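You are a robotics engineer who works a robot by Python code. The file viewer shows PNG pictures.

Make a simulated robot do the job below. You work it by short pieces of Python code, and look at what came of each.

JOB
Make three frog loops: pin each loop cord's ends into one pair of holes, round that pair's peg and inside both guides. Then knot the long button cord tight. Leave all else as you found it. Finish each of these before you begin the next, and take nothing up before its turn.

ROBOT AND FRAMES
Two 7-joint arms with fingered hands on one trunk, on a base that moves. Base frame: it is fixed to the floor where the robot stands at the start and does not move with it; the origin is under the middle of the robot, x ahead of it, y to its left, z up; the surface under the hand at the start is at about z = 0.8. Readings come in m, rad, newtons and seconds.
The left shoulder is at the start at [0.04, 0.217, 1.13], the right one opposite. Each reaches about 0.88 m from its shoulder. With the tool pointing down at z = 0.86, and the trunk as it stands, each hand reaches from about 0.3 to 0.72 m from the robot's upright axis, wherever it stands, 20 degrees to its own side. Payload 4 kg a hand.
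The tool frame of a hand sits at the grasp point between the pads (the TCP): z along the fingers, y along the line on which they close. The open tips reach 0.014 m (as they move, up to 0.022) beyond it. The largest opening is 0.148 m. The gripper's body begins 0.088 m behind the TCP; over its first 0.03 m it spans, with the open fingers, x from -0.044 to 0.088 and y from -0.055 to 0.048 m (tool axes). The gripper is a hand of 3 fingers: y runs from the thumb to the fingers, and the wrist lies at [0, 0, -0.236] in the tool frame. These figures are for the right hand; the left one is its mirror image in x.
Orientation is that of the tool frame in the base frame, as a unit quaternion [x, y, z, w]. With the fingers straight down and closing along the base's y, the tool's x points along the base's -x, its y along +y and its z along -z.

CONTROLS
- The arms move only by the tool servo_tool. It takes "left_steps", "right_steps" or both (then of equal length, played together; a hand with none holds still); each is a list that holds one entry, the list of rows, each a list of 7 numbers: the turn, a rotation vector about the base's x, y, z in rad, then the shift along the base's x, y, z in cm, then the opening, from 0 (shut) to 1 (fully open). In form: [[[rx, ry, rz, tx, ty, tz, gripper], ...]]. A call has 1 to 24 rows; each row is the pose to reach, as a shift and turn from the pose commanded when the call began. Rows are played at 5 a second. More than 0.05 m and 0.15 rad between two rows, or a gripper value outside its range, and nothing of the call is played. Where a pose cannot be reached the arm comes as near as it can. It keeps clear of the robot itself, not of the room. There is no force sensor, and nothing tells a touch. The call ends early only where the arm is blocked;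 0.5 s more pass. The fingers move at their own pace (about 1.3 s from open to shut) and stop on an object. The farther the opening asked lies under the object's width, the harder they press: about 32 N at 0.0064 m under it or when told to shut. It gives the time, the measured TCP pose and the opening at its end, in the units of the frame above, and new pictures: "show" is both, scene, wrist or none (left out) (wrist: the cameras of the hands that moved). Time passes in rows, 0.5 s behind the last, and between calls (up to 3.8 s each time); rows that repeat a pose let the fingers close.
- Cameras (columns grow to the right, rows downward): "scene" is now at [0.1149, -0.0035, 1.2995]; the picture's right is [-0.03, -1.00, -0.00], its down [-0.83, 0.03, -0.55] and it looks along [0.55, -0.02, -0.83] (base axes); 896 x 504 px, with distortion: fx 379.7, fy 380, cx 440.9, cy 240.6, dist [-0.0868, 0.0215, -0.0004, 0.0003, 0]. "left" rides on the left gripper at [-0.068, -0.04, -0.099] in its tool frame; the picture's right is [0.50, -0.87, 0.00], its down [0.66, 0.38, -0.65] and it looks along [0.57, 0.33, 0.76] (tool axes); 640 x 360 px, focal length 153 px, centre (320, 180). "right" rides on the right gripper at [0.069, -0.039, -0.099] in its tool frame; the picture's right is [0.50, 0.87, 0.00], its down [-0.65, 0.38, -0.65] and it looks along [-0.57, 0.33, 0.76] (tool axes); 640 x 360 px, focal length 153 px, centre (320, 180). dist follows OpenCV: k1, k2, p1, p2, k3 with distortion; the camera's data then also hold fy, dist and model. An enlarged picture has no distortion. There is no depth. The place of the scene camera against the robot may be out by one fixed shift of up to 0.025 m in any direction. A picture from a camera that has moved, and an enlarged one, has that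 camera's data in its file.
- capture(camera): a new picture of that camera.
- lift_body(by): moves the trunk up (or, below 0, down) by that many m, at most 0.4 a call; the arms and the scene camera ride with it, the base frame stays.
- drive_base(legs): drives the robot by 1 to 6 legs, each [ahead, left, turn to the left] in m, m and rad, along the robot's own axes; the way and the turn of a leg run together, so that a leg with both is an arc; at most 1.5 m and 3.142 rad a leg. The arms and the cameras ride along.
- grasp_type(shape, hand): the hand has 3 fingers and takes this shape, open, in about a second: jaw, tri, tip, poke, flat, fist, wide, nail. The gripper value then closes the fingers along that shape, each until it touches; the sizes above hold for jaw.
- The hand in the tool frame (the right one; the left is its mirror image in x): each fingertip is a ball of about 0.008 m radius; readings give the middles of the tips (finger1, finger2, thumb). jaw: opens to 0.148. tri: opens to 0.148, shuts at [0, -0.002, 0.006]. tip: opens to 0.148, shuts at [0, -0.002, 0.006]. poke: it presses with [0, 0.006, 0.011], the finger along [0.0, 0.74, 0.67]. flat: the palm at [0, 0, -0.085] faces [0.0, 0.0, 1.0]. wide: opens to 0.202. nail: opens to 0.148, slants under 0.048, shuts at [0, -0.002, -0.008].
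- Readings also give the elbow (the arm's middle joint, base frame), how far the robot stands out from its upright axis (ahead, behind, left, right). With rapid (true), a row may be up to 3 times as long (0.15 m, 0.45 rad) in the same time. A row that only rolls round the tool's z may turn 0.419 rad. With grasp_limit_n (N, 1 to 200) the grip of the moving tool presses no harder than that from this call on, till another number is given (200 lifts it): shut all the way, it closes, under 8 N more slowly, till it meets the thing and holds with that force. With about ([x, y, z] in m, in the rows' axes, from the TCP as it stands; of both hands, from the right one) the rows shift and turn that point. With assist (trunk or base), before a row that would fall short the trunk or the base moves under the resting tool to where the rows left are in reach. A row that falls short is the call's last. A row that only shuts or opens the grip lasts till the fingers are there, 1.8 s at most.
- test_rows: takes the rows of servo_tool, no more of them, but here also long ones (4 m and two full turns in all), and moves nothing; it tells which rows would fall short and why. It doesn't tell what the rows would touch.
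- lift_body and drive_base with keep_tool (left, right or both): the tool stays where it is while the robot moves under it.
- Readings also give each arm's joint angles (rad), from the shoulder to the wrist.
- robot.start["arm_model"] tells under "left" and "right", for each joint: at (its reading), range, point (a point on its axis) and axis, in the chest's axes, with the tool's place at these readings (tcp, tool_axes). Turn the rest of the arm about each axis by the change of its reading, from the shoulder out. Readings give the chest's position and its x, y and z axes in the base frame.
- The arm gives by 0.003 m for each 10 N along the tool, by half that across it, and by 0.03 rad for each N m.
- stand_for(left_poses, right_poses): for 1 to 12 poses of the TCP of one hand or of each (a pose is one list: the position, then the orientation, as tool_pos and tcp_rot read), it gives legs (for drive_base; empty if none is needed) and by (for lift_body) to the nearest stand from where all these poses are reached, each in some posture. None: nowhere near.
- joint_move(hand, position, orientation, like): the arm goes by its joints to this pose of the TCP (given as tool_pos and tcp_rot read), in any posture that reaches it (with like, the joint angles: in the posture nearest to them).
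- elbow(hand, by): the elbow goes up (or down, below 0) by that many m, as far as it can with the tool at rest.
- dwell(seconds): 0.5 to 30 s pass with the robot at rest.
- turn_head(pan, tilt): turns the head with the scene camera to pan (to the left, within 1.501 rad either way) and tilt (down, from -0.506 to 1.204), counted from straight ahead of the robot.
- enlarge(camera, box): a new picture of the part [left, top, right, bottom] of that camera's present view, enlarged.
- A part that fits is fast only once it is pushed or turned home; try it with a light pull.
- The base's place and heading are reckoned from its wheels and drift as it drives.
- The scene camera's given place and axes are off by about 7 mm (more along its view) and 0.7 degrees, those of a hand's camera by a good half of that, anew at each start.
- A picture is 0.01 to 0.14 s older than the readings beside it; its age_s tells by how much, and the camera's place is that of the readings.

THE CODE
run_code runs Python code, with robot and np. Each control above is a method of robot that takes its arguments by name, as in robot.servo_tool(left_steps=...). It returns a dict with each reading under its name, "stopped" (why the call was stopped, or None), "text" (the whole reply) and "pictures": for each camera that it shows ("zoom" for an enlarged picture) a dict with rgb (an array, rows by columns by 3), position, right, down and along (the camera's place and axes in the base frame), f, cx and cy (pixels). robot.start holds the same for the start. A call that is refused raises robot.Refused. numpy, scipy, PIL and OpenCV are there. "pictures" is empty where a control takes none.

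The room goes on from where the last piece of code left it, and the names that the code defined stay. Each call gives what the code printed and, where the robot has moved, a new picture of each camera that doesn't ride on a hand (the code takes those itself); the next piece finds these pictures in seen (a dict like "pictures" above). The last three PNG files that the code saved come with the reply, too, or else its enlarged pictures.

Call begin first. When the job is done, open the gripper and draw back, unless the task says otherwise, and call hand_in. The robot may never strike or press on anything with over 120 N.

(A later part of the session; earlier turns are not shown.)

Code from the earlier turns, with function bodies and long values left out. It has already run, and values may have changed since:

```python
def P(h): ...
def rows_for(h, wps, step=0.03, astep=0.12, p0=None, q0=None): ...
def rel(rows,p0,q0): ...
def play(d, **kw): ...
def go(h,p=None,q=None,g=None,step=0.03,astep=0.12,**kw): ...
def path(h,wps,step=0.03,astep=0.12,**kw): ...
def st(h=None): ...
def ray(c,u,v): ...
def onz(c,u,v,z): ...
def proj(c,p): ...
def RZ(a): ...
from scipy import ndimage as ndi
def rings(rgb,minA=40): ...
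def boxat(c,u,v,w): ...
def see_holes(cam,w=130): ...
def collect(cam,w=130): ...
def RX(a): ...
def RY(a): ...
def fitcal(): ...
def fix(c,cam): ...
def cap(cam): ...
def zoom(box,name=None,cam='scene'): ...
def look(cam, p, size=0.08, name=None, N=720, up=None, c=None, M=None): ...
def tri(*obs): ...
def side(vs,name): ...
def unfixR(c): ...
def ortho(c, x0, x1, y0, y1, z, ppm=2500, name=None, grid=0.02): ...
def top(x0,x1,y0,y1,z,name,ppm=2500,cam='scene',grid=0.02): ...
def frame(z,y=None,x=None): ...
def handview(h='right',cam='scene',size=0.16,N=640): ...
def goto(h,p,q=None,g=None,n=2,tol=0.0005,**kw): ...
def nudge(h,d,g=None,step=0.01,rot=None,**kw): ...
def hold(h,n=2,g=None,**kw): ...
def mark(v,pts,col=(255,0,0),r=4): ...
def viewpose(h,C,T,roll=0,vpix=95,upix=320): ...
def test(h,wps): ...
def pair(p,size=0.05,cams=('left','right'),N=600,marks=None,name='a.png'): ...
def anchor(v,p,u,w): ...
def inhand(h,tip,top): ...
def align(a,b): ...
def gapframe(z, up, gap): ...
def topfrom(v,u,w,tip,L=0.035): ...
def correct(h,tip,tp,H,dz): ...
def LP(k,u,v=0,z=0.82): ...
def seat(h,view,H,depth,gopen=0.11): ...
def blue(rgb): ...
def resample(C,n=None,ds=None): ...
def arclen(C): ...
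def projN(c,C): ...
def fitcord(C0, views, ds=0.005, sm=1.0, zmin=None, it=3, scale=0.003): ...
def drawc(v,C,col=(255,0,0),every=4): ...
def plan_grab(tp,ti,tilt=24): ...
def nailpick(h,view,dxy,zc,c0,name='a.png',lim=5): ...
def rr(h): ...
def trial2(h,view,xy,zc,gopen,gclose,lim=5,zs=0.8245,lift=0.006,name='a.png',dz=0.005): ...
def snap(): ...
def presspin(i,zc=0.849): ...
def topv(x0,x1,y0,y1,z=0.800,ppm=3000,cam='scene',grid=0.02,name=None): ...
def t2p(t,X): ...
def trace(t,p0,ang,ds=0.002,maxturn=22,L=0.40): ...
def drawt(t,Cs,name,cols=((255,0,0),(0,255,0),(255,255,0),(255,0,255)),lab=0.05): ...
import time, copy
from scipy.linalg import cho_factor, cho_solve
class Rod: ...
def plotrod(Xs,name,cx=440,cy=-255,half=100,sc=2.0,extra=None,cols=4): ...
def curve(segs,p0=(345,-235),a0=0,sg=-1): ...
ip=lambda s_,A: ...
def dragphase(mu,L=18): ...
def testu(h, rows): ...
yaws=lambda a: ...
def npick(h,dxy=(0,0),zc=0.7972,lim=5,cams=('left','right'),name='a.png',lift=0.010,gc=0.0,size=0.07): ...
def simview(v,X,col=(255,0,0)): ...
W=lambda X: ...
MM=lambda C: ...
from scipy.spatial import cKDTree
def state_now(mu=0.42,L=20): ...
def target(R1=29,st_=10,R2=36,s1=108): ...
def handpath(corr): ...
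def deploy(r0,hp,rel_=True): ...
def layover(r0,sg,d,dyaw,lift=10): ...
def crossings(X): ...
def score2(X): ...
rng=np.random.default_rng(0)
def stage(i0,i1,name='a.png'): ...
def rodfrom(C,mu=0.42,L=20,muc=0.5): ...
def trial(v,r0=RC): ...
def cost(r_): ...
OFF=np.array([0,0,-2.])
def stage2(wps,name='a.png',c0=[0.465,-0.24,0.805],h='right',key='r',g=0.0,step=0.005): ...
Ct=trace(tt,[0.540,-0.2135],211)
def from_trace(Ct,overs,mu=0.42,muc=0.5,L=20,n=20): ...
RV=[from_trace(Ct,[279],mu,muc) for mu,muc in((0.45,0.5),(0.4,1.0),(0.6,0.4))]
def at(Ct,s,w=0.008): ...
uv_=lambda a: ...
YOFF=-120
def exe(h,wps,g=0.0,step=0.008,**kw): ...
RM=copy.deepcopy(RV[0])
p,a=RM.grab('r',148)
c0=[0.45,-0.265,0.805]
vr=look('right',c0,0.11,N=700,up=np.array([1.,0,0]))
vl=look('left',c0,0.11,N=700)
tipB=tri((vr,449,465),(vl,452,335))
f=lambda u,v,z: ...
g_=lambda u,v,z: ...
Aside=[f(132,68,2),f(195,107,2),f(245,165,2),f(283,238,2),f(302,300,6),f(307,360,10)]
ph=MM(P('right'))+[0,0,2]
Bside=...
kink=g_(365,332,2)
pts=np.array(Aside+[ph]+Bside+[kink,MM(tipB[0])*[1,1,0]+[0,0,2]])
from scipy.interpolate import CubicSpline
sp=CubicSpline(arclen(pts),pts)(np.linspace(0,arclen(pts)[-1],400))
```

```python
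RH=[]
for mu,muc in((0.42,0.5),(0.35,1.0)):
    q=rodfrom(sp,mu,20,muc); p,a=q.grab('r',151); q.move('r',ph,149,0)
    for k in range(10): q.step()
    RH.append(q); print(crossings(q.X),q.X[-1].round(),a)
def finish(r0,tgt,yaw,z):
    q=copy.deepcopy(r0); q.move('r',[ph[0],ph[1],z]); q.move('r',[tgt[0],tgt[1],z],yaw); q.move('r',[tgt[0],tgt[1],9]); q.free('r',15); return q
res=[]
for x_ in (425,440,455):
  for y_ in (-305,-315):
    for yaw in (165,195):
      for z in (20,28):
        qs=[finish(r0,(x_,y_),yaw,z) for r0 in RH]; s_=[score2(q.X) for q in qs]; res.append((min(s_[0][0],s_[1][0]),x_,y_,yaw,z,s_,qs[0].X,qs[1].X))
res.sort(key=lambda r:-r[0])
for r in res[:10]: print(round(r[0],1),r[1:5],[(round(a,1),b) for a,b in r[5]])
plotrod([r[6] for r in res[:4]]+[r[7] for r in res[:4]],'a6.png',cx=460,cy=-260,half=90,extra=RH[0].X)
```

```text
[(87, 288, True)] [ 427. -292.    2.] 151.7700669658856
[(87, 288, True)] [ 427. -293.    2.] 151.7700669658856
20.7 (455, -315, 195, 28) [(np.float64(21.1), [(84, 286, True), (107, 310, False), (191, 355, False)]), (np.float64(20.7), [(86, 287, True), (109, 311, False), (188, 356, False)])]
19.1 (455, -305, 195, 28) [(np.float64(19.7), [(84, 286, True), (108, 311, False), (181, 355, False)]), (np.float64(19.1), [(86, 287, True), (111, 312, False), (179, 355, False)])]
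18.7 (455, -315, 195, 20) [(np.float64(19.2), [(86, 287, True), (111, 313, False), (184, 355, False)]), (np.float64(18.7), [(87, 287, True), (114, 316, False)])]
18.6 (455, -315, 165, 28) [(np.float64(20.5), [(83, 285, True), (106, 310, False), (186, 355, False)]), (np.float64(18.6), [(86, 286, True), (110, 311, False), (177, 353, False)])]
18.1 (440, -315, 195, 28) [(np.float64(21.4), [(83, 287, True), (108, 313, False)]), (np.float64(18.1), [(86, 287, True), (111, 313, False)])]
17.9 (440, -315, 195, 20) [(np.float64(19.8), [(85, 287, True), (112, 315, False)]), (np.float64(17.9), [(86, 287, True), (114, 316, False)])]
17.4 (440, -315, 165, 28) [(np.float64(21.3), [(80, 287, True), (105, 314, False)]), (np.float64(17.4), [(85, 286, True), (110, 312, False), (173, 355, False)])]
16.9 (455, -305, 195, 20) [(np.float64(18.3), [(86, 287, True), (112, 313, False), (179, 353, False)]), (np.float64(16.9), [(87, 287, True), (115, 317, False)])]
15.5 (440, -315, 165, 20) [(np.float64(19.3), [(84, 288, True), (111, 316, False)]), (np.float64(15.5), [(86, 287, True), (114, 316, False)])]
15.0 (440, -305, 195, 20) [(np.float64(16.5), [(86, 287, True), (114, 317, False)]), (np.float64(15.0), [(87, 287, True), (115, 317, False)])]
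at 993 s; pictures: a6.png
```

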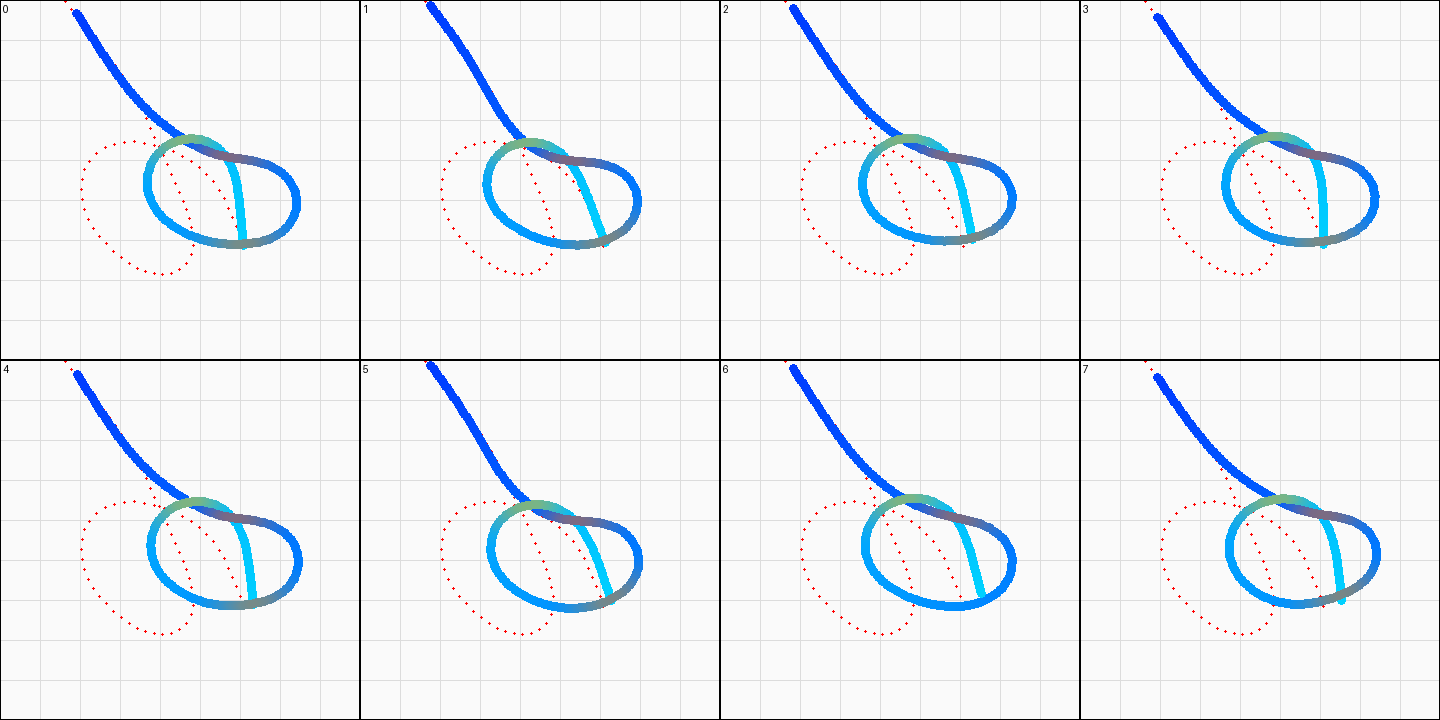

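```python
RM=copy.deepcopy(RH[0])
stage2([(421,-265,27,149),(445,-311,27,187)],'a7.png',c0=[0.455,-0.275,0.805],step=0.004)
```

```text
right [ 0.4463 -0.3103  0.8223] [-0.5508  0.8347  0.      0.001 ] w 0.0 j [1.414, 0.405, -1.623, 1.864, -2.32, 1.815, 1.309] el [0.383, -0.585, 1.0865]
t 996.6
[(85, 288, True), (110, 313, False), (185, 353, False)]
at 997 s; pictures: scene, a7.png
```

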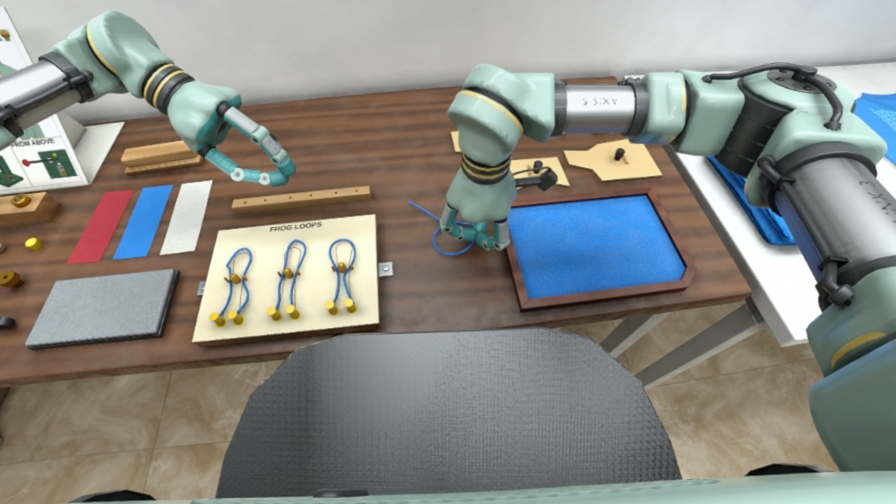

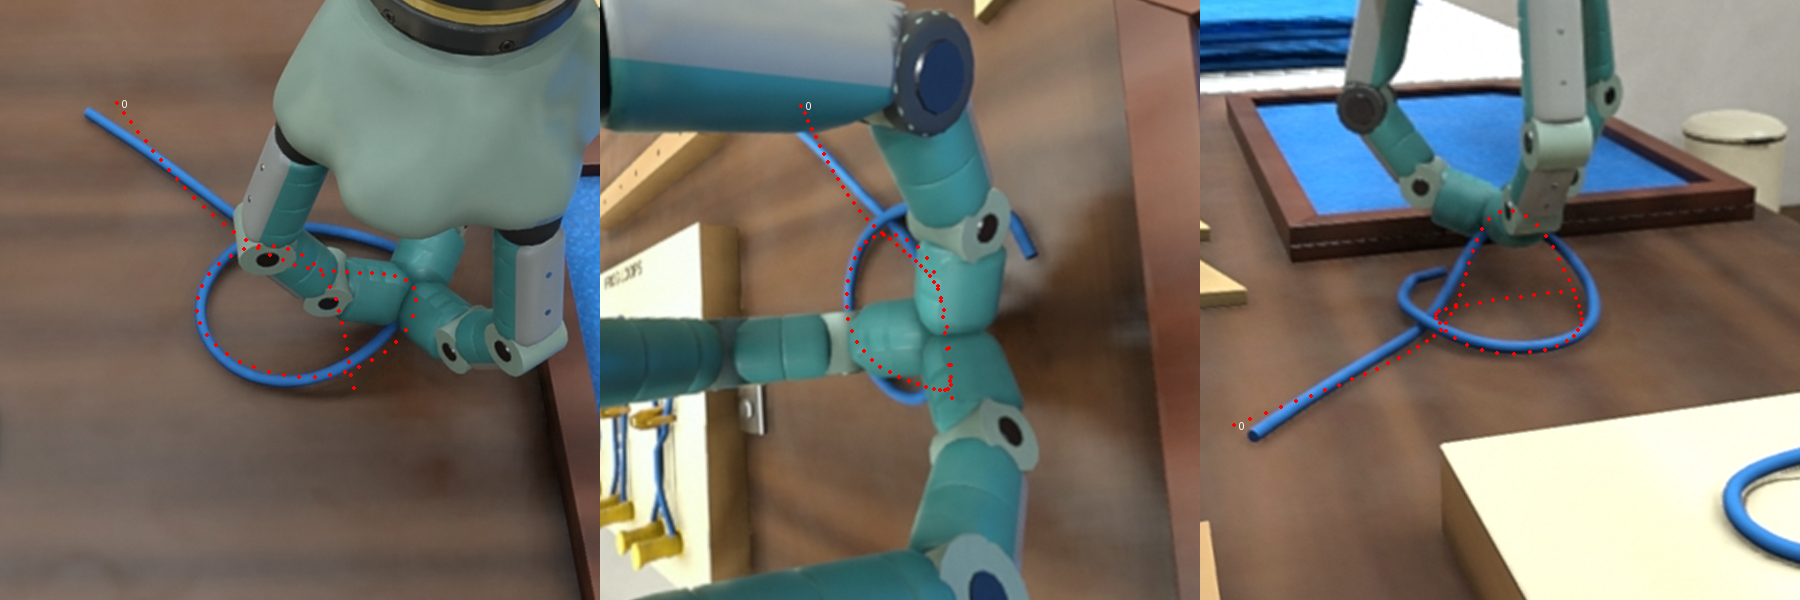

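```python
c0=[0.465,-0.295,0.805]
vr=look('right',c0,0.11,N=650,up=np.array([1.,0,0])); vl=look('left',c0,0.11,N=650); vs_=look('scene',c0,0.13,N=650,up=np.array([1.,0,0]))
side([vr,vl,vs_],'a8.png')
```

```text
at 997 s; pictures: a8.png
```

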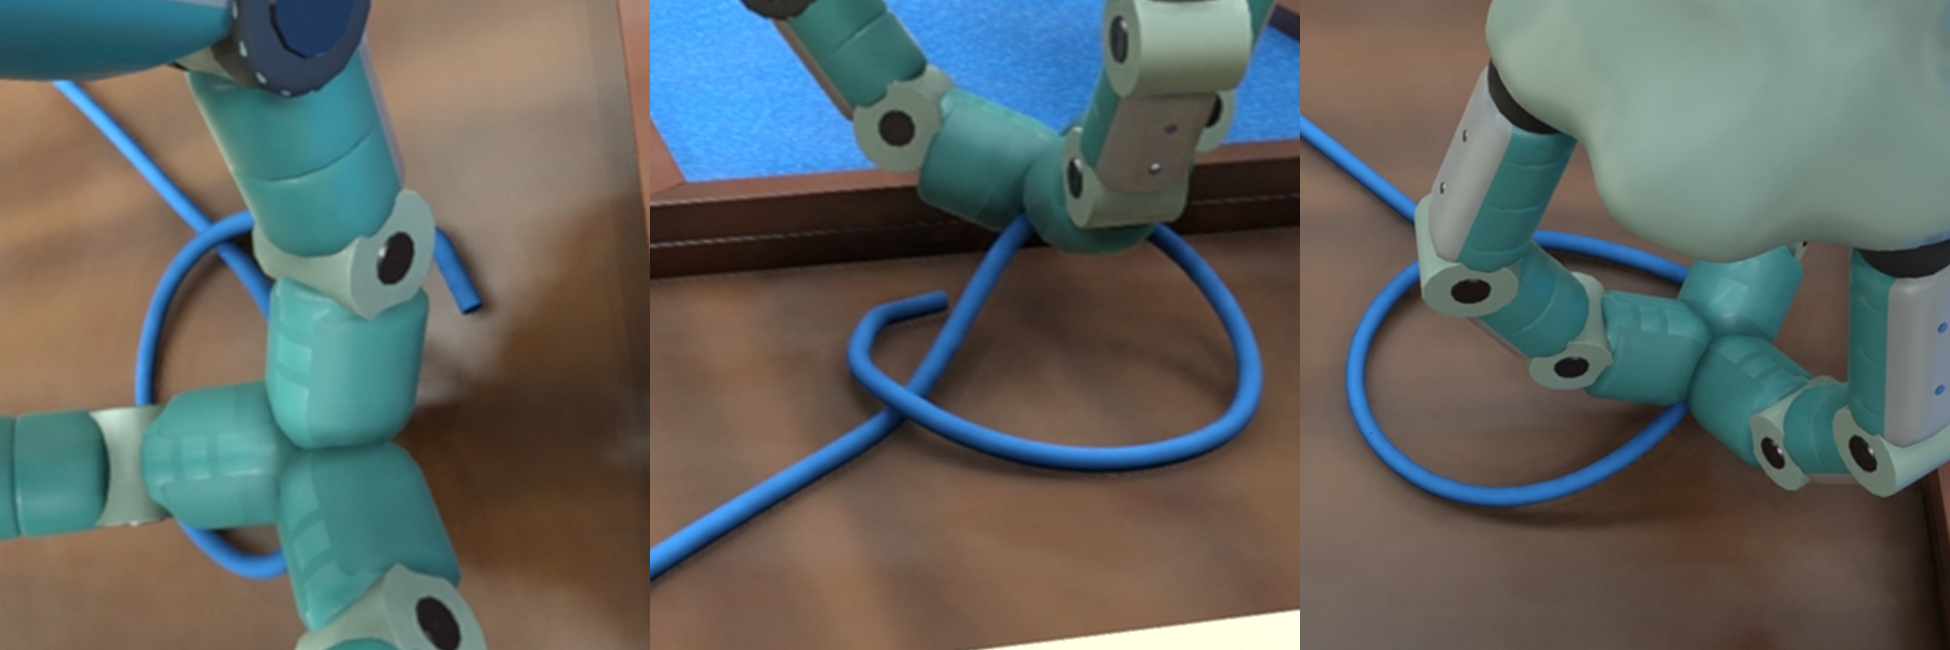

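```python
print(tri((vr,471,305),(vl,292,299)))
print('kink',tri((vr,440,237),(vl,228,312)))
print('c1',tri((vr,217,231),(vl,255,401)))
```

```text
(array([ 0.4667, -0.3206,  0.8012]), [0.2, 0.2])
kink (array([ 0.4785, -0.3153,  0.8012]), [0.3, 0.3])
c1 (array([ 0.483 , -0.2669,  0.8034]), [1.9, 1.9])
at 997 s; pictures: none, as the robot has not moved
```

```python
def grabk(r_,h,sg,kink):
    # two-segment clamp with a bend
    i=int(round(sg/r_.l)); r_.kink=kink; return i
def movek(r_,i,p0,y0,p1,y1,kink,step=1.5):
    n=int(max(1,np.ceil(max(np.linalg.norm(np.array(p1)-p0)/step,abs(y1-y0)/4))))
    for k in range(1,n+1):
        p=np.array(p0)+(np.array(p1)-p0)*k/n; y=y0+(y1-y0)*k/n; t1=uv_(y+kink/2); t2=uv_(y-kink/2)
        r_.grips['a']=(i-1,p-t1*r_.l/2,t1); r_.grips['b']=(i,p+t2*r_.l/2,t2); r_.step(25)
def replay(mu,L,muc=0.5,kink=35):
    q=from_trace(Ct,[279],max(mu,0.45),muc,L,n=6); q.mu=mu; q.c=0.005; i=30; p=q.X[i].copy(); o=[]
    wp=[(p,114),((415,-228,20),114),((421,-265,20),149),((421,-265,27),149),((445,-311,27),187)]
    for k in range(4):
        movek(q,i,wp[k][0],wp[k][1],wp[k+1][0],wp[k+1][1],kink); o.append(q.X.copy())
    return q,o
out=[]; t0=time.time()
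for L in (20,25):
  for mu in (0.15,0.25,0.35,0.45):
    q,o=replay(mu,L); out.append(q.X); print(L,mu,o[1][[0,-1],:2].round().tolist(),o[3][[0,-1],:2].round().tolist(),crossings(q.X),round(time.time()-t0))
print('real',[550,-200],[429,-279],'->',MM(onz(look('scene',[0.455,-0.275,0.805],0.2,N=600,up=np.array([1.,0,0])),86,112,0.80)).round(),[467,-320])
plotrod(out,'a9.png',cx=470,cy=-260,half=90,extra=np.array([[467,-320],[478,-315],[483,-267]]))
```

```text
20 0.15 [[549.0, -207.0], [423.0, -280.0]] [[538.0, -209.0], [465.0, -324.0]] [(83, 283, True)] 5
20 0.25 [[547.0, -206.0], [420.0, -277.0]] [[540.0, -210.0], [431.0, -300.0]] [(83, 283, True), (110, 310, False)] 10
20 0.35 [[546.0, -206.0], [418.0, -275.0]] [[540.0, -210.0], [424.0, -284.0]] [(83, 283, True), (106, 307, False), (192, 347, False)] 15
20 0.45 [[546.0, -207.0], [418.0, -274.0]] [[541.0, -210.0], [423.0, -280.0]] [(83, 282, True), (105, 305, False), (195, 344, False)] 20
25 0.15 [[551.0, -207.0], [463.0, -310.0]] [[539.0, -206.0], [516.0, -318.0]] [(83, 283, True)] 26
25 0.25 [[549.0, -207.0], [431.0, -291.0]] [[539.0, -207.0], [485.0, -326.0]] [(83, 284, True)] 32
25 0.35 [[548.0, -207.0], [422.0, -279.0]] [[539.0, -209.0], [454.0, -319.0]] [(83, 284, True)] 38
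25 0.45 [[547.0, -206.0], [420.0, -278.0]] [[540.0, -209.0], [433.0, -303.0]] [(83, 283, True), (112, 312, False)] 45
real [550, -200] [429, -279] -> [ 537. -198.    2.] [467, -320]
at 997 s; pictures: a9.png
```

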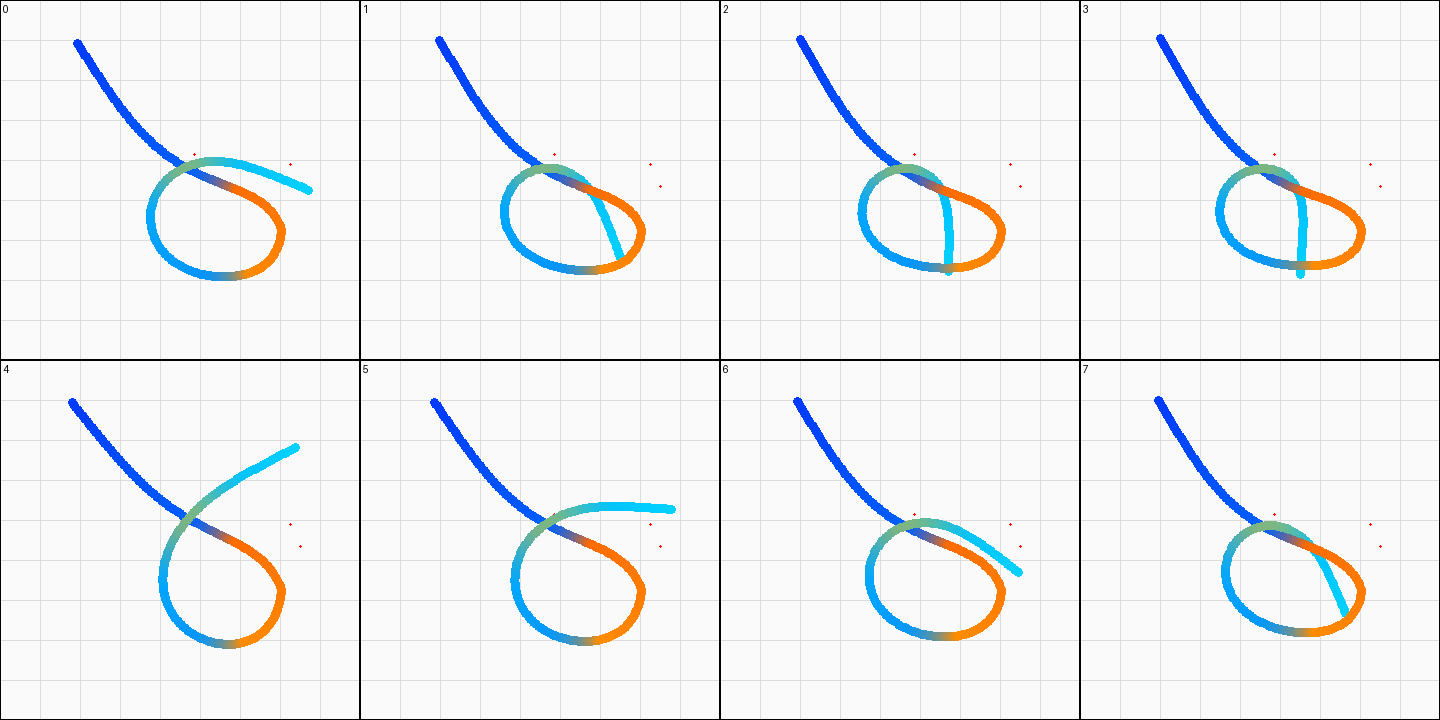

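```python
_old=Rod.step
def step2(s,its=14):
    # rest kinks as lagged force couples
    kk=getattr(s,'kinks',{}); F=np.zeros_like(s.X); kb=s.Kb[0,0]
    for i,th in kk.items():
        t=s.X[i+1]-s.X[i-1]; nn=np.array([t[1],-t[0],0.]); nn/=np.linalg.norm(nn)+1e-9   # to the right of travel (cw turn)
        b=nn*2*s.l*np.sin(np.radians(th)/2)*kb; F[i-1]+=b; F[i]-=2*b; F[i+1]+=b
    s.F=F; s._step(its)
code=r'''
def _step(s,its=14):
    X0=s.X.copy(); n=s.n; X=X0+0.9*s.dX; X[:,2]=np.maximum(X[:,2],1.9); eps=s.eps; F=s.F
    mid=(X0[1:]+X0[:-1])/2; k=np.linalg.norm(mid[s.I]-mid[s.J],axis=1)<10; I,J=s.I[k],s.J[k]
    Ng=s.mu*s.kg*np.maximum(2-X0[:,2],0)
    ci,cw,cn,cd=s.contacts(X0,I,J); k=cd<4; ci,cw,cn,Nc=ci[k],cw[k],cn[k],s.muc*s.kc*(4-cd[k])
    hub=lambda r: np.where(r<eps,r*r/(2*eps),r-eps/2)
    gi=[];gt=[]
    for (i,p,tt) in s.grips.values():
        gi+= [i,i+1]; gt+=[p-tt*s.l/2,p+tt*s.l/2]
    gi,k=np.unique(np.array(gi,int),return_index=True); gt=np.array(gt).reshape(-1,3)[k]; kp=3e3; I3=np.eye(3); a1=np.arange(n-1); a0=np.arange(n)
    def E(X,hess=False):
        e=X[1:]-X[:-1]; le=np.sqrt((e*e).sum(1)); KX=s.Kb@X; pen=np.maximum(2-X[:,2],0); u=X[:,:2]-s.anch; ru=np.sqrt((u*u).sum(1))+1e-12
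        xi,xw,xn,xd=s.contacts(X,I,J); xp=np.maximum(4-xd,0); D=X-X0
        w=(D[ci]*cw[:,:,None]).sum(1); w-=cn*(w*cn).sum(1)[:,None]; rw=np.sqrt((w*w).sum(1))+1e-12
        val=s.ks/2*((le-s.l)**2).sum()+(X*KX).sum()/2-(F*D).sum()+s.m@X[:,2]+s.kg/2*pen@pen+Ng@hub(ru)+s.kc/2*xp@xp+Nc@hub(rw)+s.c/2*(D*D).sum()+kp/2*((X[gi]-gt)**2).sum()
        if not hess: return val
        g=KX+s.c*D-F; g[:,2]+=s.m-s.kg*pen; t=e/le[:,None]; T=s.ks*(le-s.l); f=t*T[:,None]; g[:-1]-=f; g[1:]+=f
        Hs=s.KB.copy().reshape(n,3,n,3); tt=t[:,:,None]*t[:,None,:]; Ke=s.ks*tt+(np.clip(T,0,600)/le)[:,None,None]*(I3-tt)
        Hs[a1,:,a1+1,:]-=Ke; Hs[a1+1,:,a1,:]-=Ke
        Dg=np.tile(I3*s.c,(n,1,1)); Dg[:-1]+=Ke; Dg[1:]+=Ke; Dg[:,2,2]+=s.kg*(X[:,2]<2.0); wf=Ng/np.maximum(ru,eps); g[:,:2]+=wf[:,None]*u; uh=u/ru[:,None]
        Dg[:,:2,:2]+=wf[:,None,None]*(np.eye(2)-0.6*(ru>eps)[:,None,None]*uh[:,:,None]*uh[:,None,:])
        g[gi]+=kp*(X[gi]-gt); Dg[gi]+=kp*I3; Hs[a0,:,a0,:]+=Dg; Hm=Hs.reshape(3*n,3*n)
        def add(idx,wt,gv,K):
            ii=(idx[:,None]*3+np.arange(3)).ravel(); g[idx]+=wt[:,None]*gv; Hm[ii[:,None],ii]+=(wt[:,None,None,None]*wt[None,None,:,None]*K[None,:,None,:]).reshape(12,12)
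        for k in np.nonzero(xp>0)[0]: add(xi[k],xw[k],-s.kc*xp[k]*xn[k],s.kc*np.outer(xn[k],xn[k]))
        for k in range(len(ci)): q=Nc[k]/max(rw[k],eps); add(ci[k],cw[k],q*w[k],q*(I3-np.outer(cn[k],cn[k])))
        return val,g,Hm
    for it in range(its):
        v,g,Hm=E(X,True); d=-cho_solve(cho_factor(Hm,check_finite=False,overwrite_a=True),g.ravel(),check_finite=False).reshape(n,3); mx=np.abs(d).max(); al=min(1,1.2/mx)
        for ls in range(7):
            if E(X+al*d)<v: break
            al*=0.4
        X=X+al*d
        if mx<0.015: break
    u=X[:,:2]-s.anch; ru=np.linalg.norm(u,axis=1)+1e-12; s.anch=X[:,:2]-u*np.minimum(1,eps/ru)[:,None]; s.anch[X[:,2]>2]=X[X[:,2]>2,:2]
    s.dX=np.clip(X-X0,-2.5,2.5); s.X=X
'''
exec(code); Rod._step=_step; Rod.step=step2
def clone(r_):
    q=copy.copy(r_); q.X=r_.X.copy(); q.anch=r_.anch.copy(); q.dX=r_.dX.copy(); q.grips=dict(r_.grips); q.kinks=dict(getattr(r_,'kinks',{})); return q
def flat(Ct,overs,mu=0.3,L=25,muc=0.4,kinks={},n=10):
    Y=resample(Ct*1000,ds=1.); Y=ndi.gaussian_filter1d(Y,1.5,axis=0,mode='nearest'); Y=resample(Y,n=351); z=np.full(351,1.98)
    for so in overs: z=np.maximum(z,1.98+4.1*np.exp(-((np.arange(351)-so)/24)**2))
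    q=rodfrom(np.c_[Y,z],mu,L,muc); q.kinks=dict(kinks); q.c=0.005; q.eps=0.08
    for k in range(n): q.step()
    return q
def runk(q,i,wp,kink=35,step=2.0,its=14):
    for k in range(len(wp)-1):
        p0,y0=np.array(wp[k][:3],float),wp[k][3]; p1,y1=np.array(wp[k+1][:3],float),wp[k+1][3]
        n=int(max(1,np.ceil(max(np.linalg.norm(p1-p0)/step,abs(y1-y0)/4))))
        for j in range(1,n+1):
            p=p0+(p1-p0)*j/n; y=y0+(y1-y0)*j/n; t1=uv_(y+kink/2); t2=uv_(y-kink/2)
            q.grips['a']=(i-1,p-t1*q.l/2,t1); q.grips['b']=(i,p+t2*q.l/2,t2); q.step(its)
    return q
def letgo(q,n=15):
    q.grips={}; q.dX*=0
    for k in range(n): q.step()
    return q
out=[]; t0=time.time(); Ct1=Ct.copy(); QS={}
for L,mu in ((23,0.25),(25,0.25),(25,0.3),(25,0.35),(27,0.35),(27,0.42)):
    q=flat(Ct1,[279],mu,L,kinks={67:35}); x0=q.X[-1,:2].round(); p=q.X[30]
    runk(q,30,[(*p,114),(415,-228,20,114),(421,-265,20,149)]); x1=q.X[-1,:2].round()
    runk(q,30,[(421,-265,20,149),(421,-265,27,149),(445,-311,27,187)]); out.append(q.X); QS[L,mu]=q
    print(L,mu,x0,x1,q.X[-1,:2].round(),q.X[0,:2].round(),crossings(q.X),round(time.time()-t0))
print('real (417,-269) (429,-279) (467,-320) (537,-198)')
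plotrod(out,'b1.png',cx=470,cy=-260,half=90,extra=np.array([[467,-320],[478,-315],[483,-267]]),cols=3)
```

```text
23 0.25 [ 422. -277.] [ 424. -278.] [ 451. -313.] [ 539. -208.] [(84, 284, True)] 1
25 0.25 [ 423. -279.] [ 430. -284.] [ 473. -321.] [ 539. -207.] [(83, 284, True)] 1
25 0.3 [ 422. -278.] [ 425. -279.] [ 458. -317.] [ 539. -208.] [(84, 284, True)] 2
25 0.35 [ 421. -276.] [ 423. -277.] [ 446. -310.] [ 540. -209.] [(84, 284, True), (147, 347, False)] 3
27 0.35 [ 423. -279.] [ 427. -281.] [ 467. -320.] [ 539. -207.] [(84, 284, True)] 3
27 0.42 [ 422. -277.] [ 424. -278.] [ 453. -314.] [ 540. -208.] [(84, 284, True)] 4
real (417,-269) (429,-279) (467,-320) (537,-198)
at 997 s; pictures: b1.png
```

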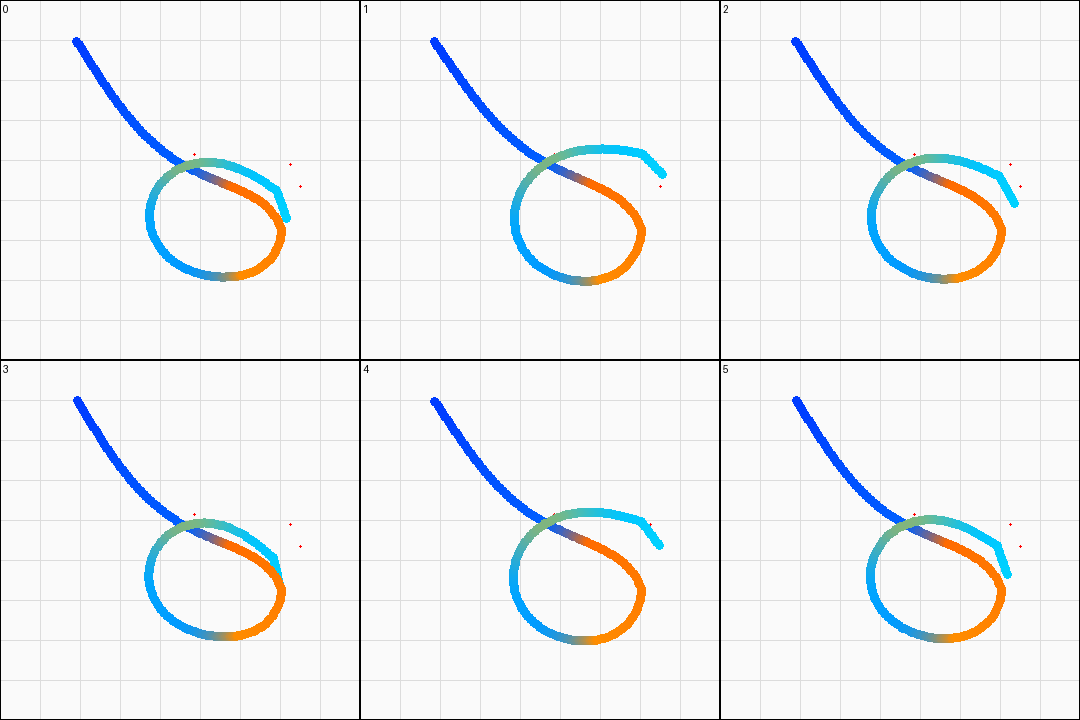

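```python
def score3(X):
    c=crossings(X)
    if not c or not c[0][2] or any(k[2] for k in c[1:]) or c[0][0]<35 or c[0][0]>130 or len(c)>3: return -60
    Y=resample(X,ds=1.); loop=Y[c[0][0]:c[0][1],:2]; tr=cKDTree(Y[:c[0][1]-10,:2])
    if len(c)==1: return -tr.query(Y[-1,:2])[0]-5
    if c[1][0]<c[0][0]: return -60
    lo=c[1][1]; hi=c[2][1] if len(c)==3 else len(Y)-1; hi=min(hi,len(Y)-10)
    if hi<=lo: return -5+(len(Y)-lo)*0.5
    return tr.query(Y[lo:hi,:2])[0].max()
Q0=flat(Ct1,[279],0.27,25,kinks={67:35}); runk(Q0,30,[(*Q0.X[30],114),(415,-228,20,114),(421,-265,20,149),(421,-265,27,149),(445,-311,27,187)]); Q0.kinks[30]=30; print(Q0.X[-1])
W0=(445,-311,27,187)
lo_=np.array([390,-316,12,120]*2,float); hi_=np.array([510,-225,45,290]*2,float)
def ev(v,q0=Q0):
    q=runk(clone(q0),30,[W0,v[:4],v[4:8],(v[4],v[5],9,v[7])],step=2.5); letgo(q,8); return score3(q.X),q
t0=time.time(); pop=[]
while time.time()-t0<85:
    v=rng.uniform(lo_,hi_); s_,q=ev(v); pop.append((s_,v,q.X))
pop.sort(key=lambda r:-r[0]); print(len(pop))
for r in pop[:8]: print(round(r[0],1),r[1].round(),crossings(r[2]))
plotrod([r[2] for r in pop[:8]],'b2.png',cx=470,cy=-260,half=90)
```

```text
[ 466.7865 -320.0474    1.987 ]
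110
-25.5 [ 443. -277.   13.  157.  476. -306.   45.  124.] [(66, 278, True)]
-25.9 [ 434. -231.   33.  220.  504. -279.   35.  149.] [(77, 287, True)]
-27.2 [ 445. -264.   13.  161.  507. -309.   17.  217.] [(85, 286, True)]
-28.3 [ 479. -244.   44.  126.  488. -285.   34.  273.] [(74, 274, True)]
-28.5 [ 436. -315.   27.  166.  509. -263.   41.  238.] [(77, 280, True)]
-28.7 [ 469. -307.   21.  137.  500. -315.   24.  147.] [(81, 283, True)]
-28.9 [ 487. -304.   42.  189.  500. -308.   44.  136.] [(68, 275, True)]
-30.7 [ 450. -293.   23.  131.  480. -291.   34.  167.] [(82, 283, True)]
at 997 s; pictures: b2.png
```

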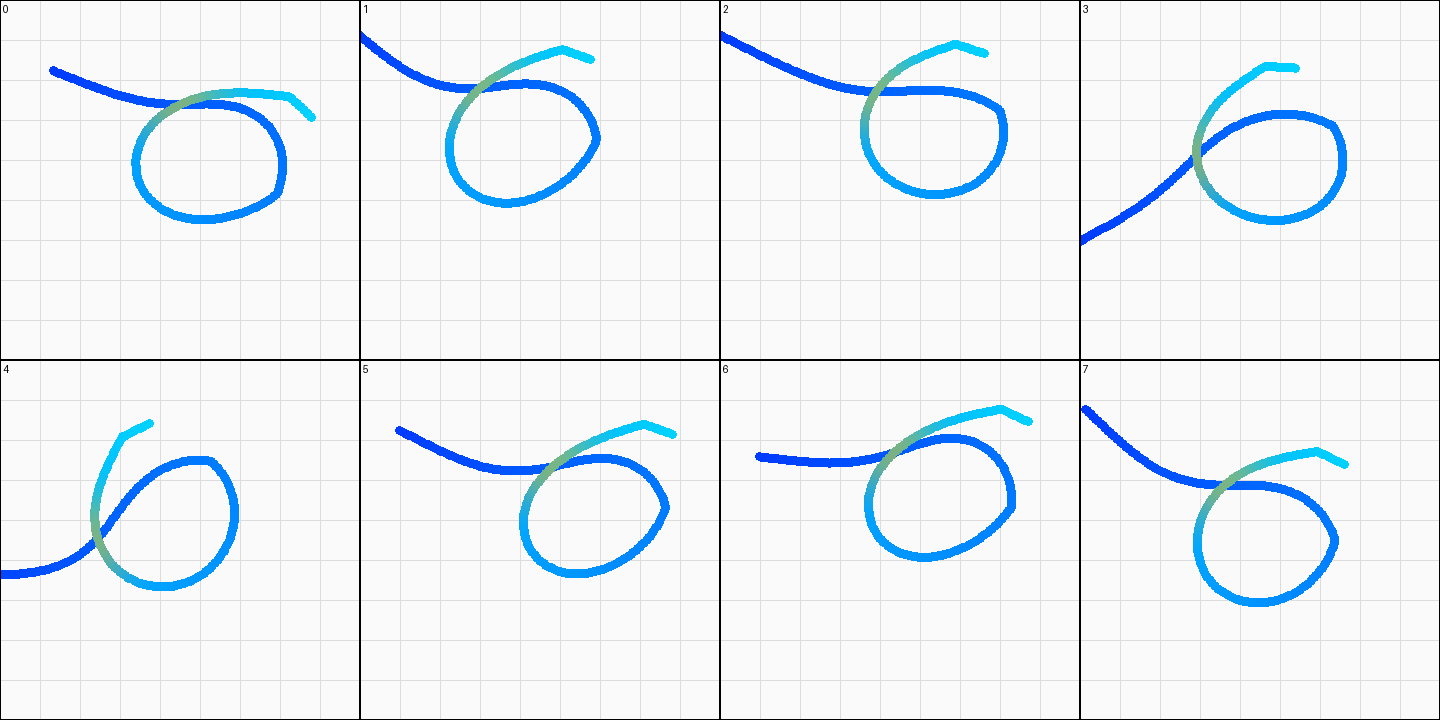

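```python
def synth(sa,loop,kinks,mu=0.27,L=25):
    R=loop/6.9; s1=sa+0.17*loop
    Xc,_=curve([(s1,200),(np.pi*R*0.95,R*0.95),(0.05*loop,0),(R*1.15*2.9,R*1.15),(max(1,350-s1-np.pi*R*0.95-0.05*loop-R*1.15*2.9),70)],p0=(535,-215),a0=212,sg=-1)
    Xc=Xc[:351]; c=crossings(np.c_[Xc[:,:2],np.linspace(0,1,len(Xc))]); q=flat(Xc[:,:2]/1000,[c[0][1]],mu,L,kinks=kinks,n=25); return q
def search(q0,T=20,name=None):
    c=crossings(q0.X); t0=time.time(); pop=[]
    while time.time()-t0<T:
        i=int(round((c[0][0]+rng.uniform(40,85))/5)); p=q0.X[i]; t=q0.X[i+1]-q0.X[i-1]; y0=np.degrees(np.arctan2(t[1],t[0]))
        j=int(round((c[0][1]+rng.uniform(25,60))/5)); j=min(j,69); tb=q0.X[j+1]-q0.X[j-1]; tb/=np.linalg.norm(tb); e=q0.X[j]+rng.uniform(20,55)*np.array([-tb[1],tb[0],0]); z=rng.uniform(12,25); y1=y0+rng.uniform(-10,80)
        q=runk(clone(q0),i,[(*p,y0),(p[0],p[1],z,y0),(e[0],e[1],z,y1),(e[0],e[1],9,y1)],step=2.5); q.kinks[i]=30; letgo(q,8); pop.append((score3(q.X),i*5,(e-p)[:2].round(),round(z),round(y1-y0),q.X))
    pop.sort(key=lambda r:-r[0]); print(c,len(pop),[round(r[0]) for r in pop[:8]],pop[0][1:5],crossings(pop[0][5])); return pop
out=[];o2=[]
for sa,loop,kk in((55,200,{67:35}),(45,195,{67:35}),(60,205,{67:35,62:35}),(60,205,{67:35,63:35,59:35})):
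    q0=synth(sa,loop,kk); pop=search(q0); out.append(q0.X); o2.append(pop[0][5])
plotrod(out+o2,'b3.png',cx=460,cy=-255,half=90)
```

```text
[(54, 263, True)] 35 [20, 19, 18, 17, 15, 12, 11, 10] (95, array([  8., -55.]), 24, 75) [(35, 252, True), (63, 281, False), (139, 328, False)]
[(43, 246, True)] 26 [21, 20, 20, 19, 17, 17, 16, 16] (105, array([ 33., -53.]), 24, 67) [(41, 244, True), (67, 271, False), (148, 320, False)]
[(58, 269, True)] 34 [18, 17, 17, 16, 15, 15, 14, 14] (130, array([ 15., -84.]), 21, 67) [(59, 270, True), (97, 312, False)]
[(59, 268, True)] 32 [25, 25, 25, 25, 24, 24, 24, 23] (125, array([ 26., -84.]), 19, 67) [(59, 269, True), (87, 300, False)]
at 997 s; pictures: b3.png
```

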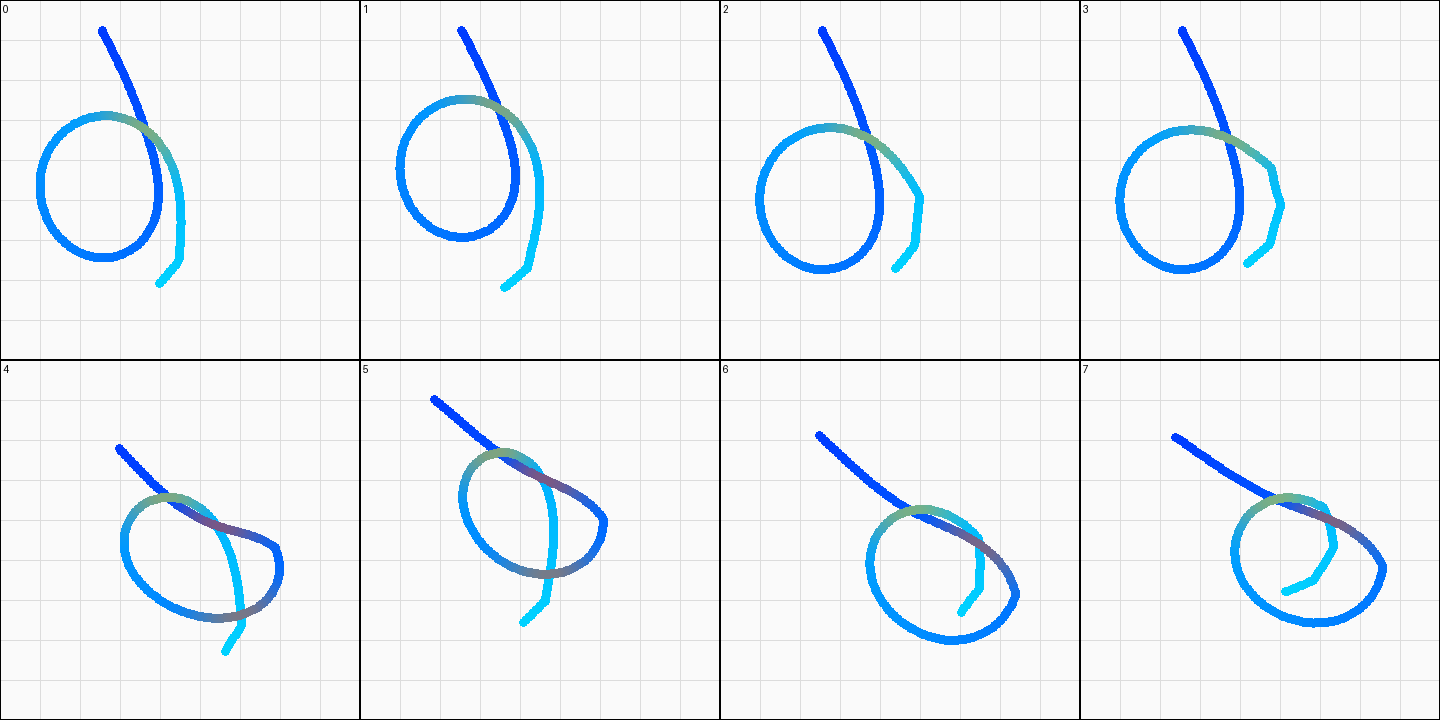

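```python
out=[]
for e in ((400,-232,105),(395,-235,120),(405,-228,90),(390,-240,100)):
    q=runk(clone(Q0),30,[W0,(420,-275,20,150),(e[0],e[1],15,e[2]),(e[0],e[1],6,e[2])]); letgo(q); out.append(q.X); print(crossings(q.X),q.X[0].round())
plotrod(out,'b4.png',cx=460,cy=-255,half=90)
```

```text
[(79, 281, True)] [ 531. -221.    2.]
[(78, 280, True)] [ 530. -223.    2.]
[(80, 281, True)] [ 532. -219.    2.]
[(74, 279, True)] [ 525. -229.    2.]
at 997 s; pictures: b4.png
```

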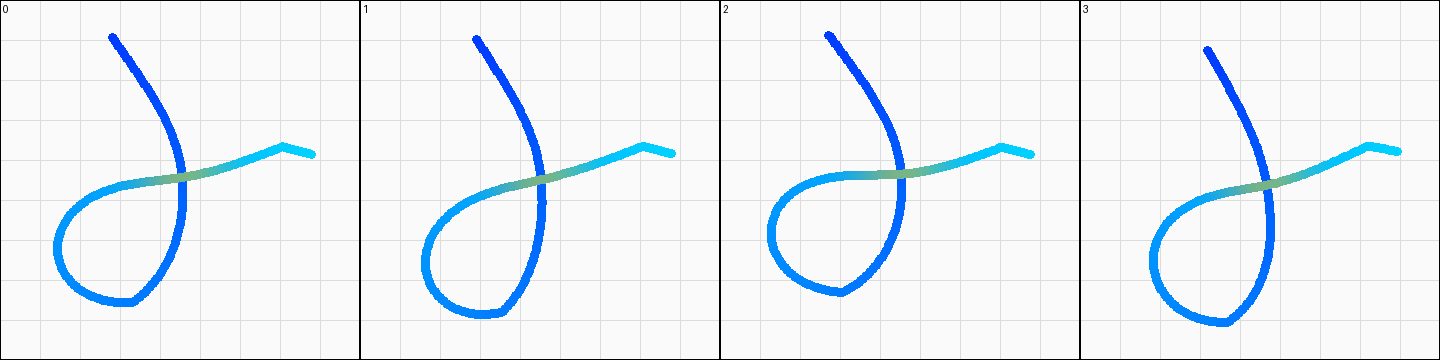

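```python
RM=clone(Q0); wp=[(420,-272,20,150),(403,-226,15,108),(403,-226,8,108)]
exe('right',wp,step=0.004); runk(RM,30,[W0]+wp); letgo(RM)
hold('right',4,0.08); nudge('right',[0,0,0.012],step=0.003); nudge('right',[0,0,0.03],step=0.01)
def away(): path('right',[([0.42,-0.40,0.90],yaws(30),0.08)],step=0.025)
away()
tt=topv(0.37,0.57,-0.35,-0.15,ppm=3600); drawt(tt,[W(RM.X)[:,:2]],'b5.png')
```

```text
at 1009 s; pictures: scene, b5.png
```

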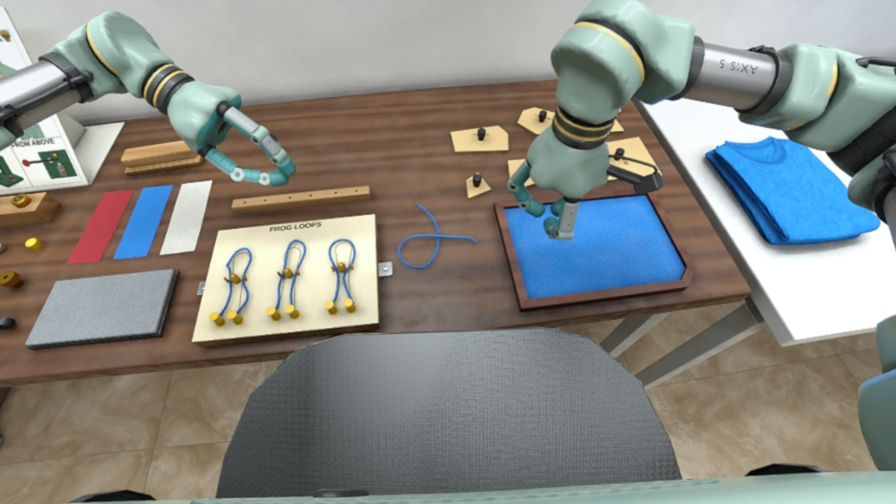

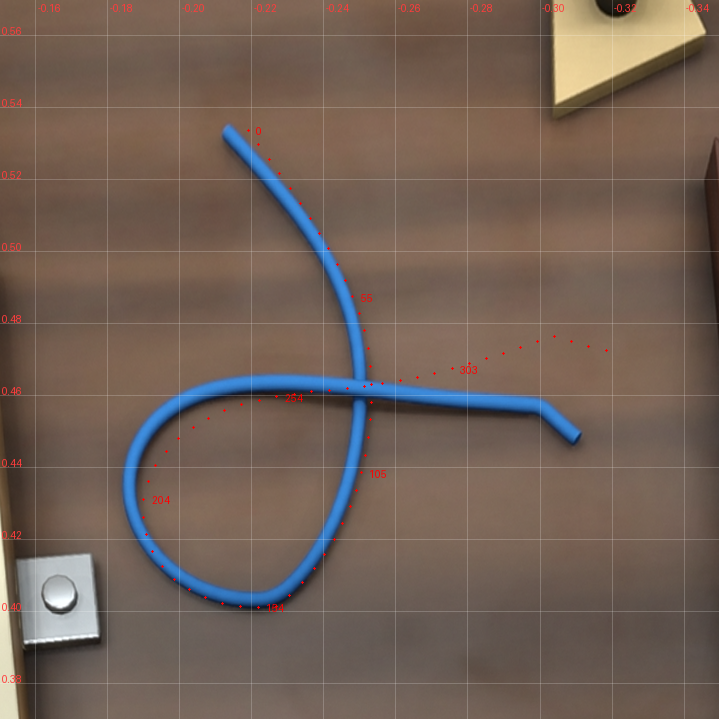

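```python
Ct2=trace(tt,[0.528,-0.2185],222); print(arclen(Ct2)[-1],Ct2[-1])
Q1=flat(Ct2,[286],0.27,25,kinks={67:38,30:15}); print(crossings(Q1.X),Q1.X[-1]); IG=63
p=Q1.X[IG]; y0=267
def cost4(X):
    c=crossings(X)
    if len(c)!=1 or not c[0][2]: return 1e4
    Y=resample(X,ds=1.); d=cKDTree(Y[:170,:2]).query(Y[c[0][1]+25:c[0][1]+70,:2])[0]
    return (c[0][0]-56)**2+(c[0][1]-257)**2+2*((d-9)**2).mean()+0.3*(Y[100,1]+243)**2
def ev4(v,q0=Q1):
    q=runk(clone(q0),IG,[(*q0.X[IG],y0),v[:4],v[4:8],(v[8],v[9],10,v[10])],step=2.5); q.kinks[IG]=22; letgo(q,10); return cost4(q.X),q
m=np.array([495,-272,40,270, 475,-280,40,220, 440,-258,165.]); sd=np.array([10,10,12,15, 12,10,10,20, 6,6,15.]); t0=time.time()
while time.time()-t0<75:
    V=m+sd*rng.standard_normal((16,11)); Rs=[ev4(v) for v in V]; cs=np.array([r[0] for r in Rs]); o=np.argsort(cs)[:4]
    m=V[o].mean(0); sd=0.65*sd+0.35*V[o].std(0); print(cs[o].round(),m.round(),round(time.time()-t0))
c_,q=ev4(m); print(c_,crossings(q.X)); m4=m.copy(); Q2=q
plotrod([Q1.X,q.X]+[Rs[k][1].X for k in o[:2]],'b6.png',cx=460,cy=-255,half=90)
```

```text
0.34800000000000014 [ 0.4475 -0.3103]
[(72, 286, True)] [ 460.2925 -305.8114    1.987 ]
[210. 440. 443. 456.] [ 499. -274.   38.  262.  476. -292.   48.  215.  439. -257.  149.] 11
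[110. 179. 196. 206.] [ 498. -273.   43.  263.  475. -302.   46.  201.  437. -257.  147.] 22
[ 87. 141. 172. 179.] [ 497. -266.   38.  258.  482. -304.   48.  213.  435. -257.  145.] 34
[121. 134. 149. 168.] [ 496. -267.   34.  264.  476. -308.   47.  207.  438. -257.  148.] 48
[ 52.  69.  74. 109.] [ 495. -264.   36.  266.  489. -306.   45.  208.  436. -257.  152.] 59
[ 71.  72. 104. 105.] [ 496. -264.   40.  266.  486. -308.   41.  213.  438. -257.  147.] 69
[41. 56. 71. 87.] [ 497. -268.   42.  276.  495. -306.   43.  208.  437. -256.  148.] 80
79.78378482335812 [(58, 258, True)]
at 1009 s; pictures: b6.png
```

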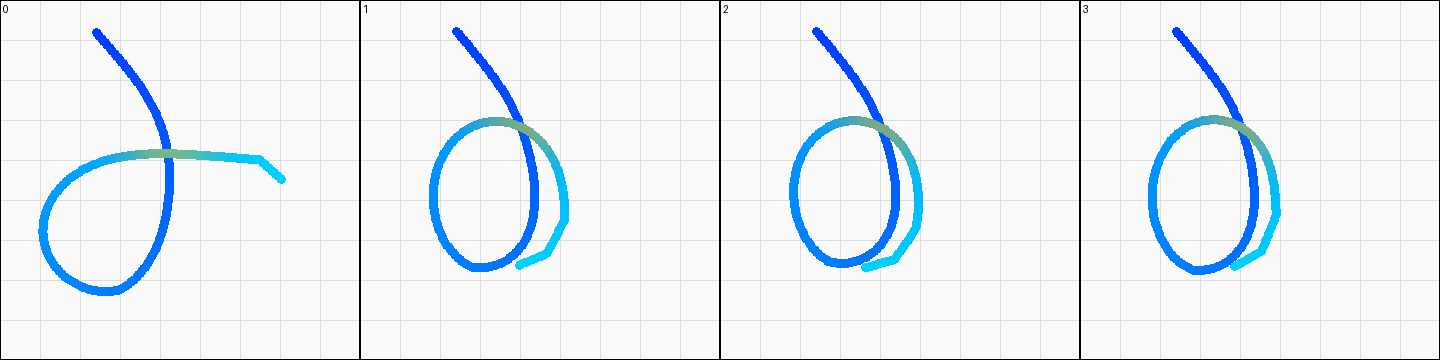

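```python
def fclear(X,sg,ain,off=2.):
    Y=resample(X,ds=1.); p=Y[int(sg)]-off*uv_(ain); oth=Y[np.abs(np.arange(len(Y))-sg)>28]
    F=np.array([p[:2]+r*uv_(ain+k*120)[:2] for k in range(3) for r in np.arange(13,29,3.)])
    return cKDTree(oth[:,:2]).query(F)[0].min()
def tang(X,i): t=X[i+1]-X[i-1]; return np.degrees(np.arctan2(t[1],t[0]))
def lay(q0,i,e,z,dy):
    p=q0.X[i]; y0=tang(q0.X,i)
    q=runk(clone(q0),i,[(*p,y0),(p[0],p[1],z,y0),(e[0],e[1],z,y0+dy),(e[0],e[1],9,y0+dy)],step=2.5); q.kinks[i]=q.kinks.get(i,0)*0.3+15; return letgo(q,8)
def search(q0,T=20):
    c=crossings(q0.X); t0=time.time(); pop=[]
    ok=[i for i in range(18,38) if fclear(q0.X,i*5,tang(q0.X,i)-90)>11]
    while time.time()-t0<T:
        i=rng.choice(ok); e=np.array([rng.uniform(420,480),rng.uniform(-315,-290)]); z=rng.uniform(12,25); dy=rng.uniform(10,80)+(i-26)*7
        q=lay(q0,i,e,z,dy); pop.append((score3(q.X),i*5,e.round(),round(z),round(dy),q.X))
    pop.sort(key=lambda r:-r[0]); print(c,[k*5 for k in ok],len(pop),[round(r[0]) for r in pop[:10]],[r[1:5] for r in pop[:3]],crossings(pop[0][5])); return pop
out=[];o2=[];QQ=[]
for e in ((437,-256,148),(440,-266,160),(443,-274,172),(447,-280,185)):
    v=m4.copy(); v[8:]=e; c_,q0=ev4(v); pop=search(q0,20); out.append(q0.X); o2.append(pop[0][5]); QQ.append(q0)
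plotrod(out+o2,'b7.png',cx=460,cy=-255,half=90)
```

```text
[(58, 258, True)] [145, 150, 155, 160, 165, 170, 175, 180, 185] 30 [6, 4, 2, 2, -2, -2, -4, -9, -9, -9] [(np.int64(150), array([ 450., -313.]), 23, 54), (np.int64(155), array([ 421., -313.]), 16, 68), (np.int64(165), array([ 427., -302.]), 23, 65)] [(58, 257, True), (110, 315, False)]
[(54, 253, True)] [140, 145, 150, 155, 160, 165, 170, 175, 180, 185] 28 [10, 7, 5, 5, 1, 0, 0, 0, -2, -5] [(np.int64(150), array([ 439., -313.]), 20, 67), (np.int64(140), array([ 421., -313.]), 23, 76), (np.int64(155), array([ 440., -311.]), 19, 78)] [(58, 255, True), (110, 315, False)]
[(53, 251, True)] [140, 145, 150, 155, 160, 165, 170, 175, 180, 185] 32 [11, 11, 8, 7, 2, 1, 0, -9, -9, -9] [(np.int64(145), array([ 437., -306.]), 18, 70), (np.int64(140), array([ 439., -312.]), 14, 44), (np.int64(155), array([ 426., -311.]), 19, 65)] [(59, 255, True), (111, 315, False)]
[(52, 251, True)] [105, 110, 115, 120, 130, 135, 140, 145, 150, 155, 160, 165, 170, 175, 180, 185] 33 [12, 9, 5, 4, 2, 2, -1, -1, -2, -9] [(np.int64(120), array([ 460., -305.]), 20, 53), (np.int64(135), array([ 456., -302.]), 25, 80), (np.int64(135), array([ 444., -299.]), 22, 24)] [(55, 252, True), (89, 289, False), (155, 340, False)]
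at 1009 s; pictures: b7.png
```

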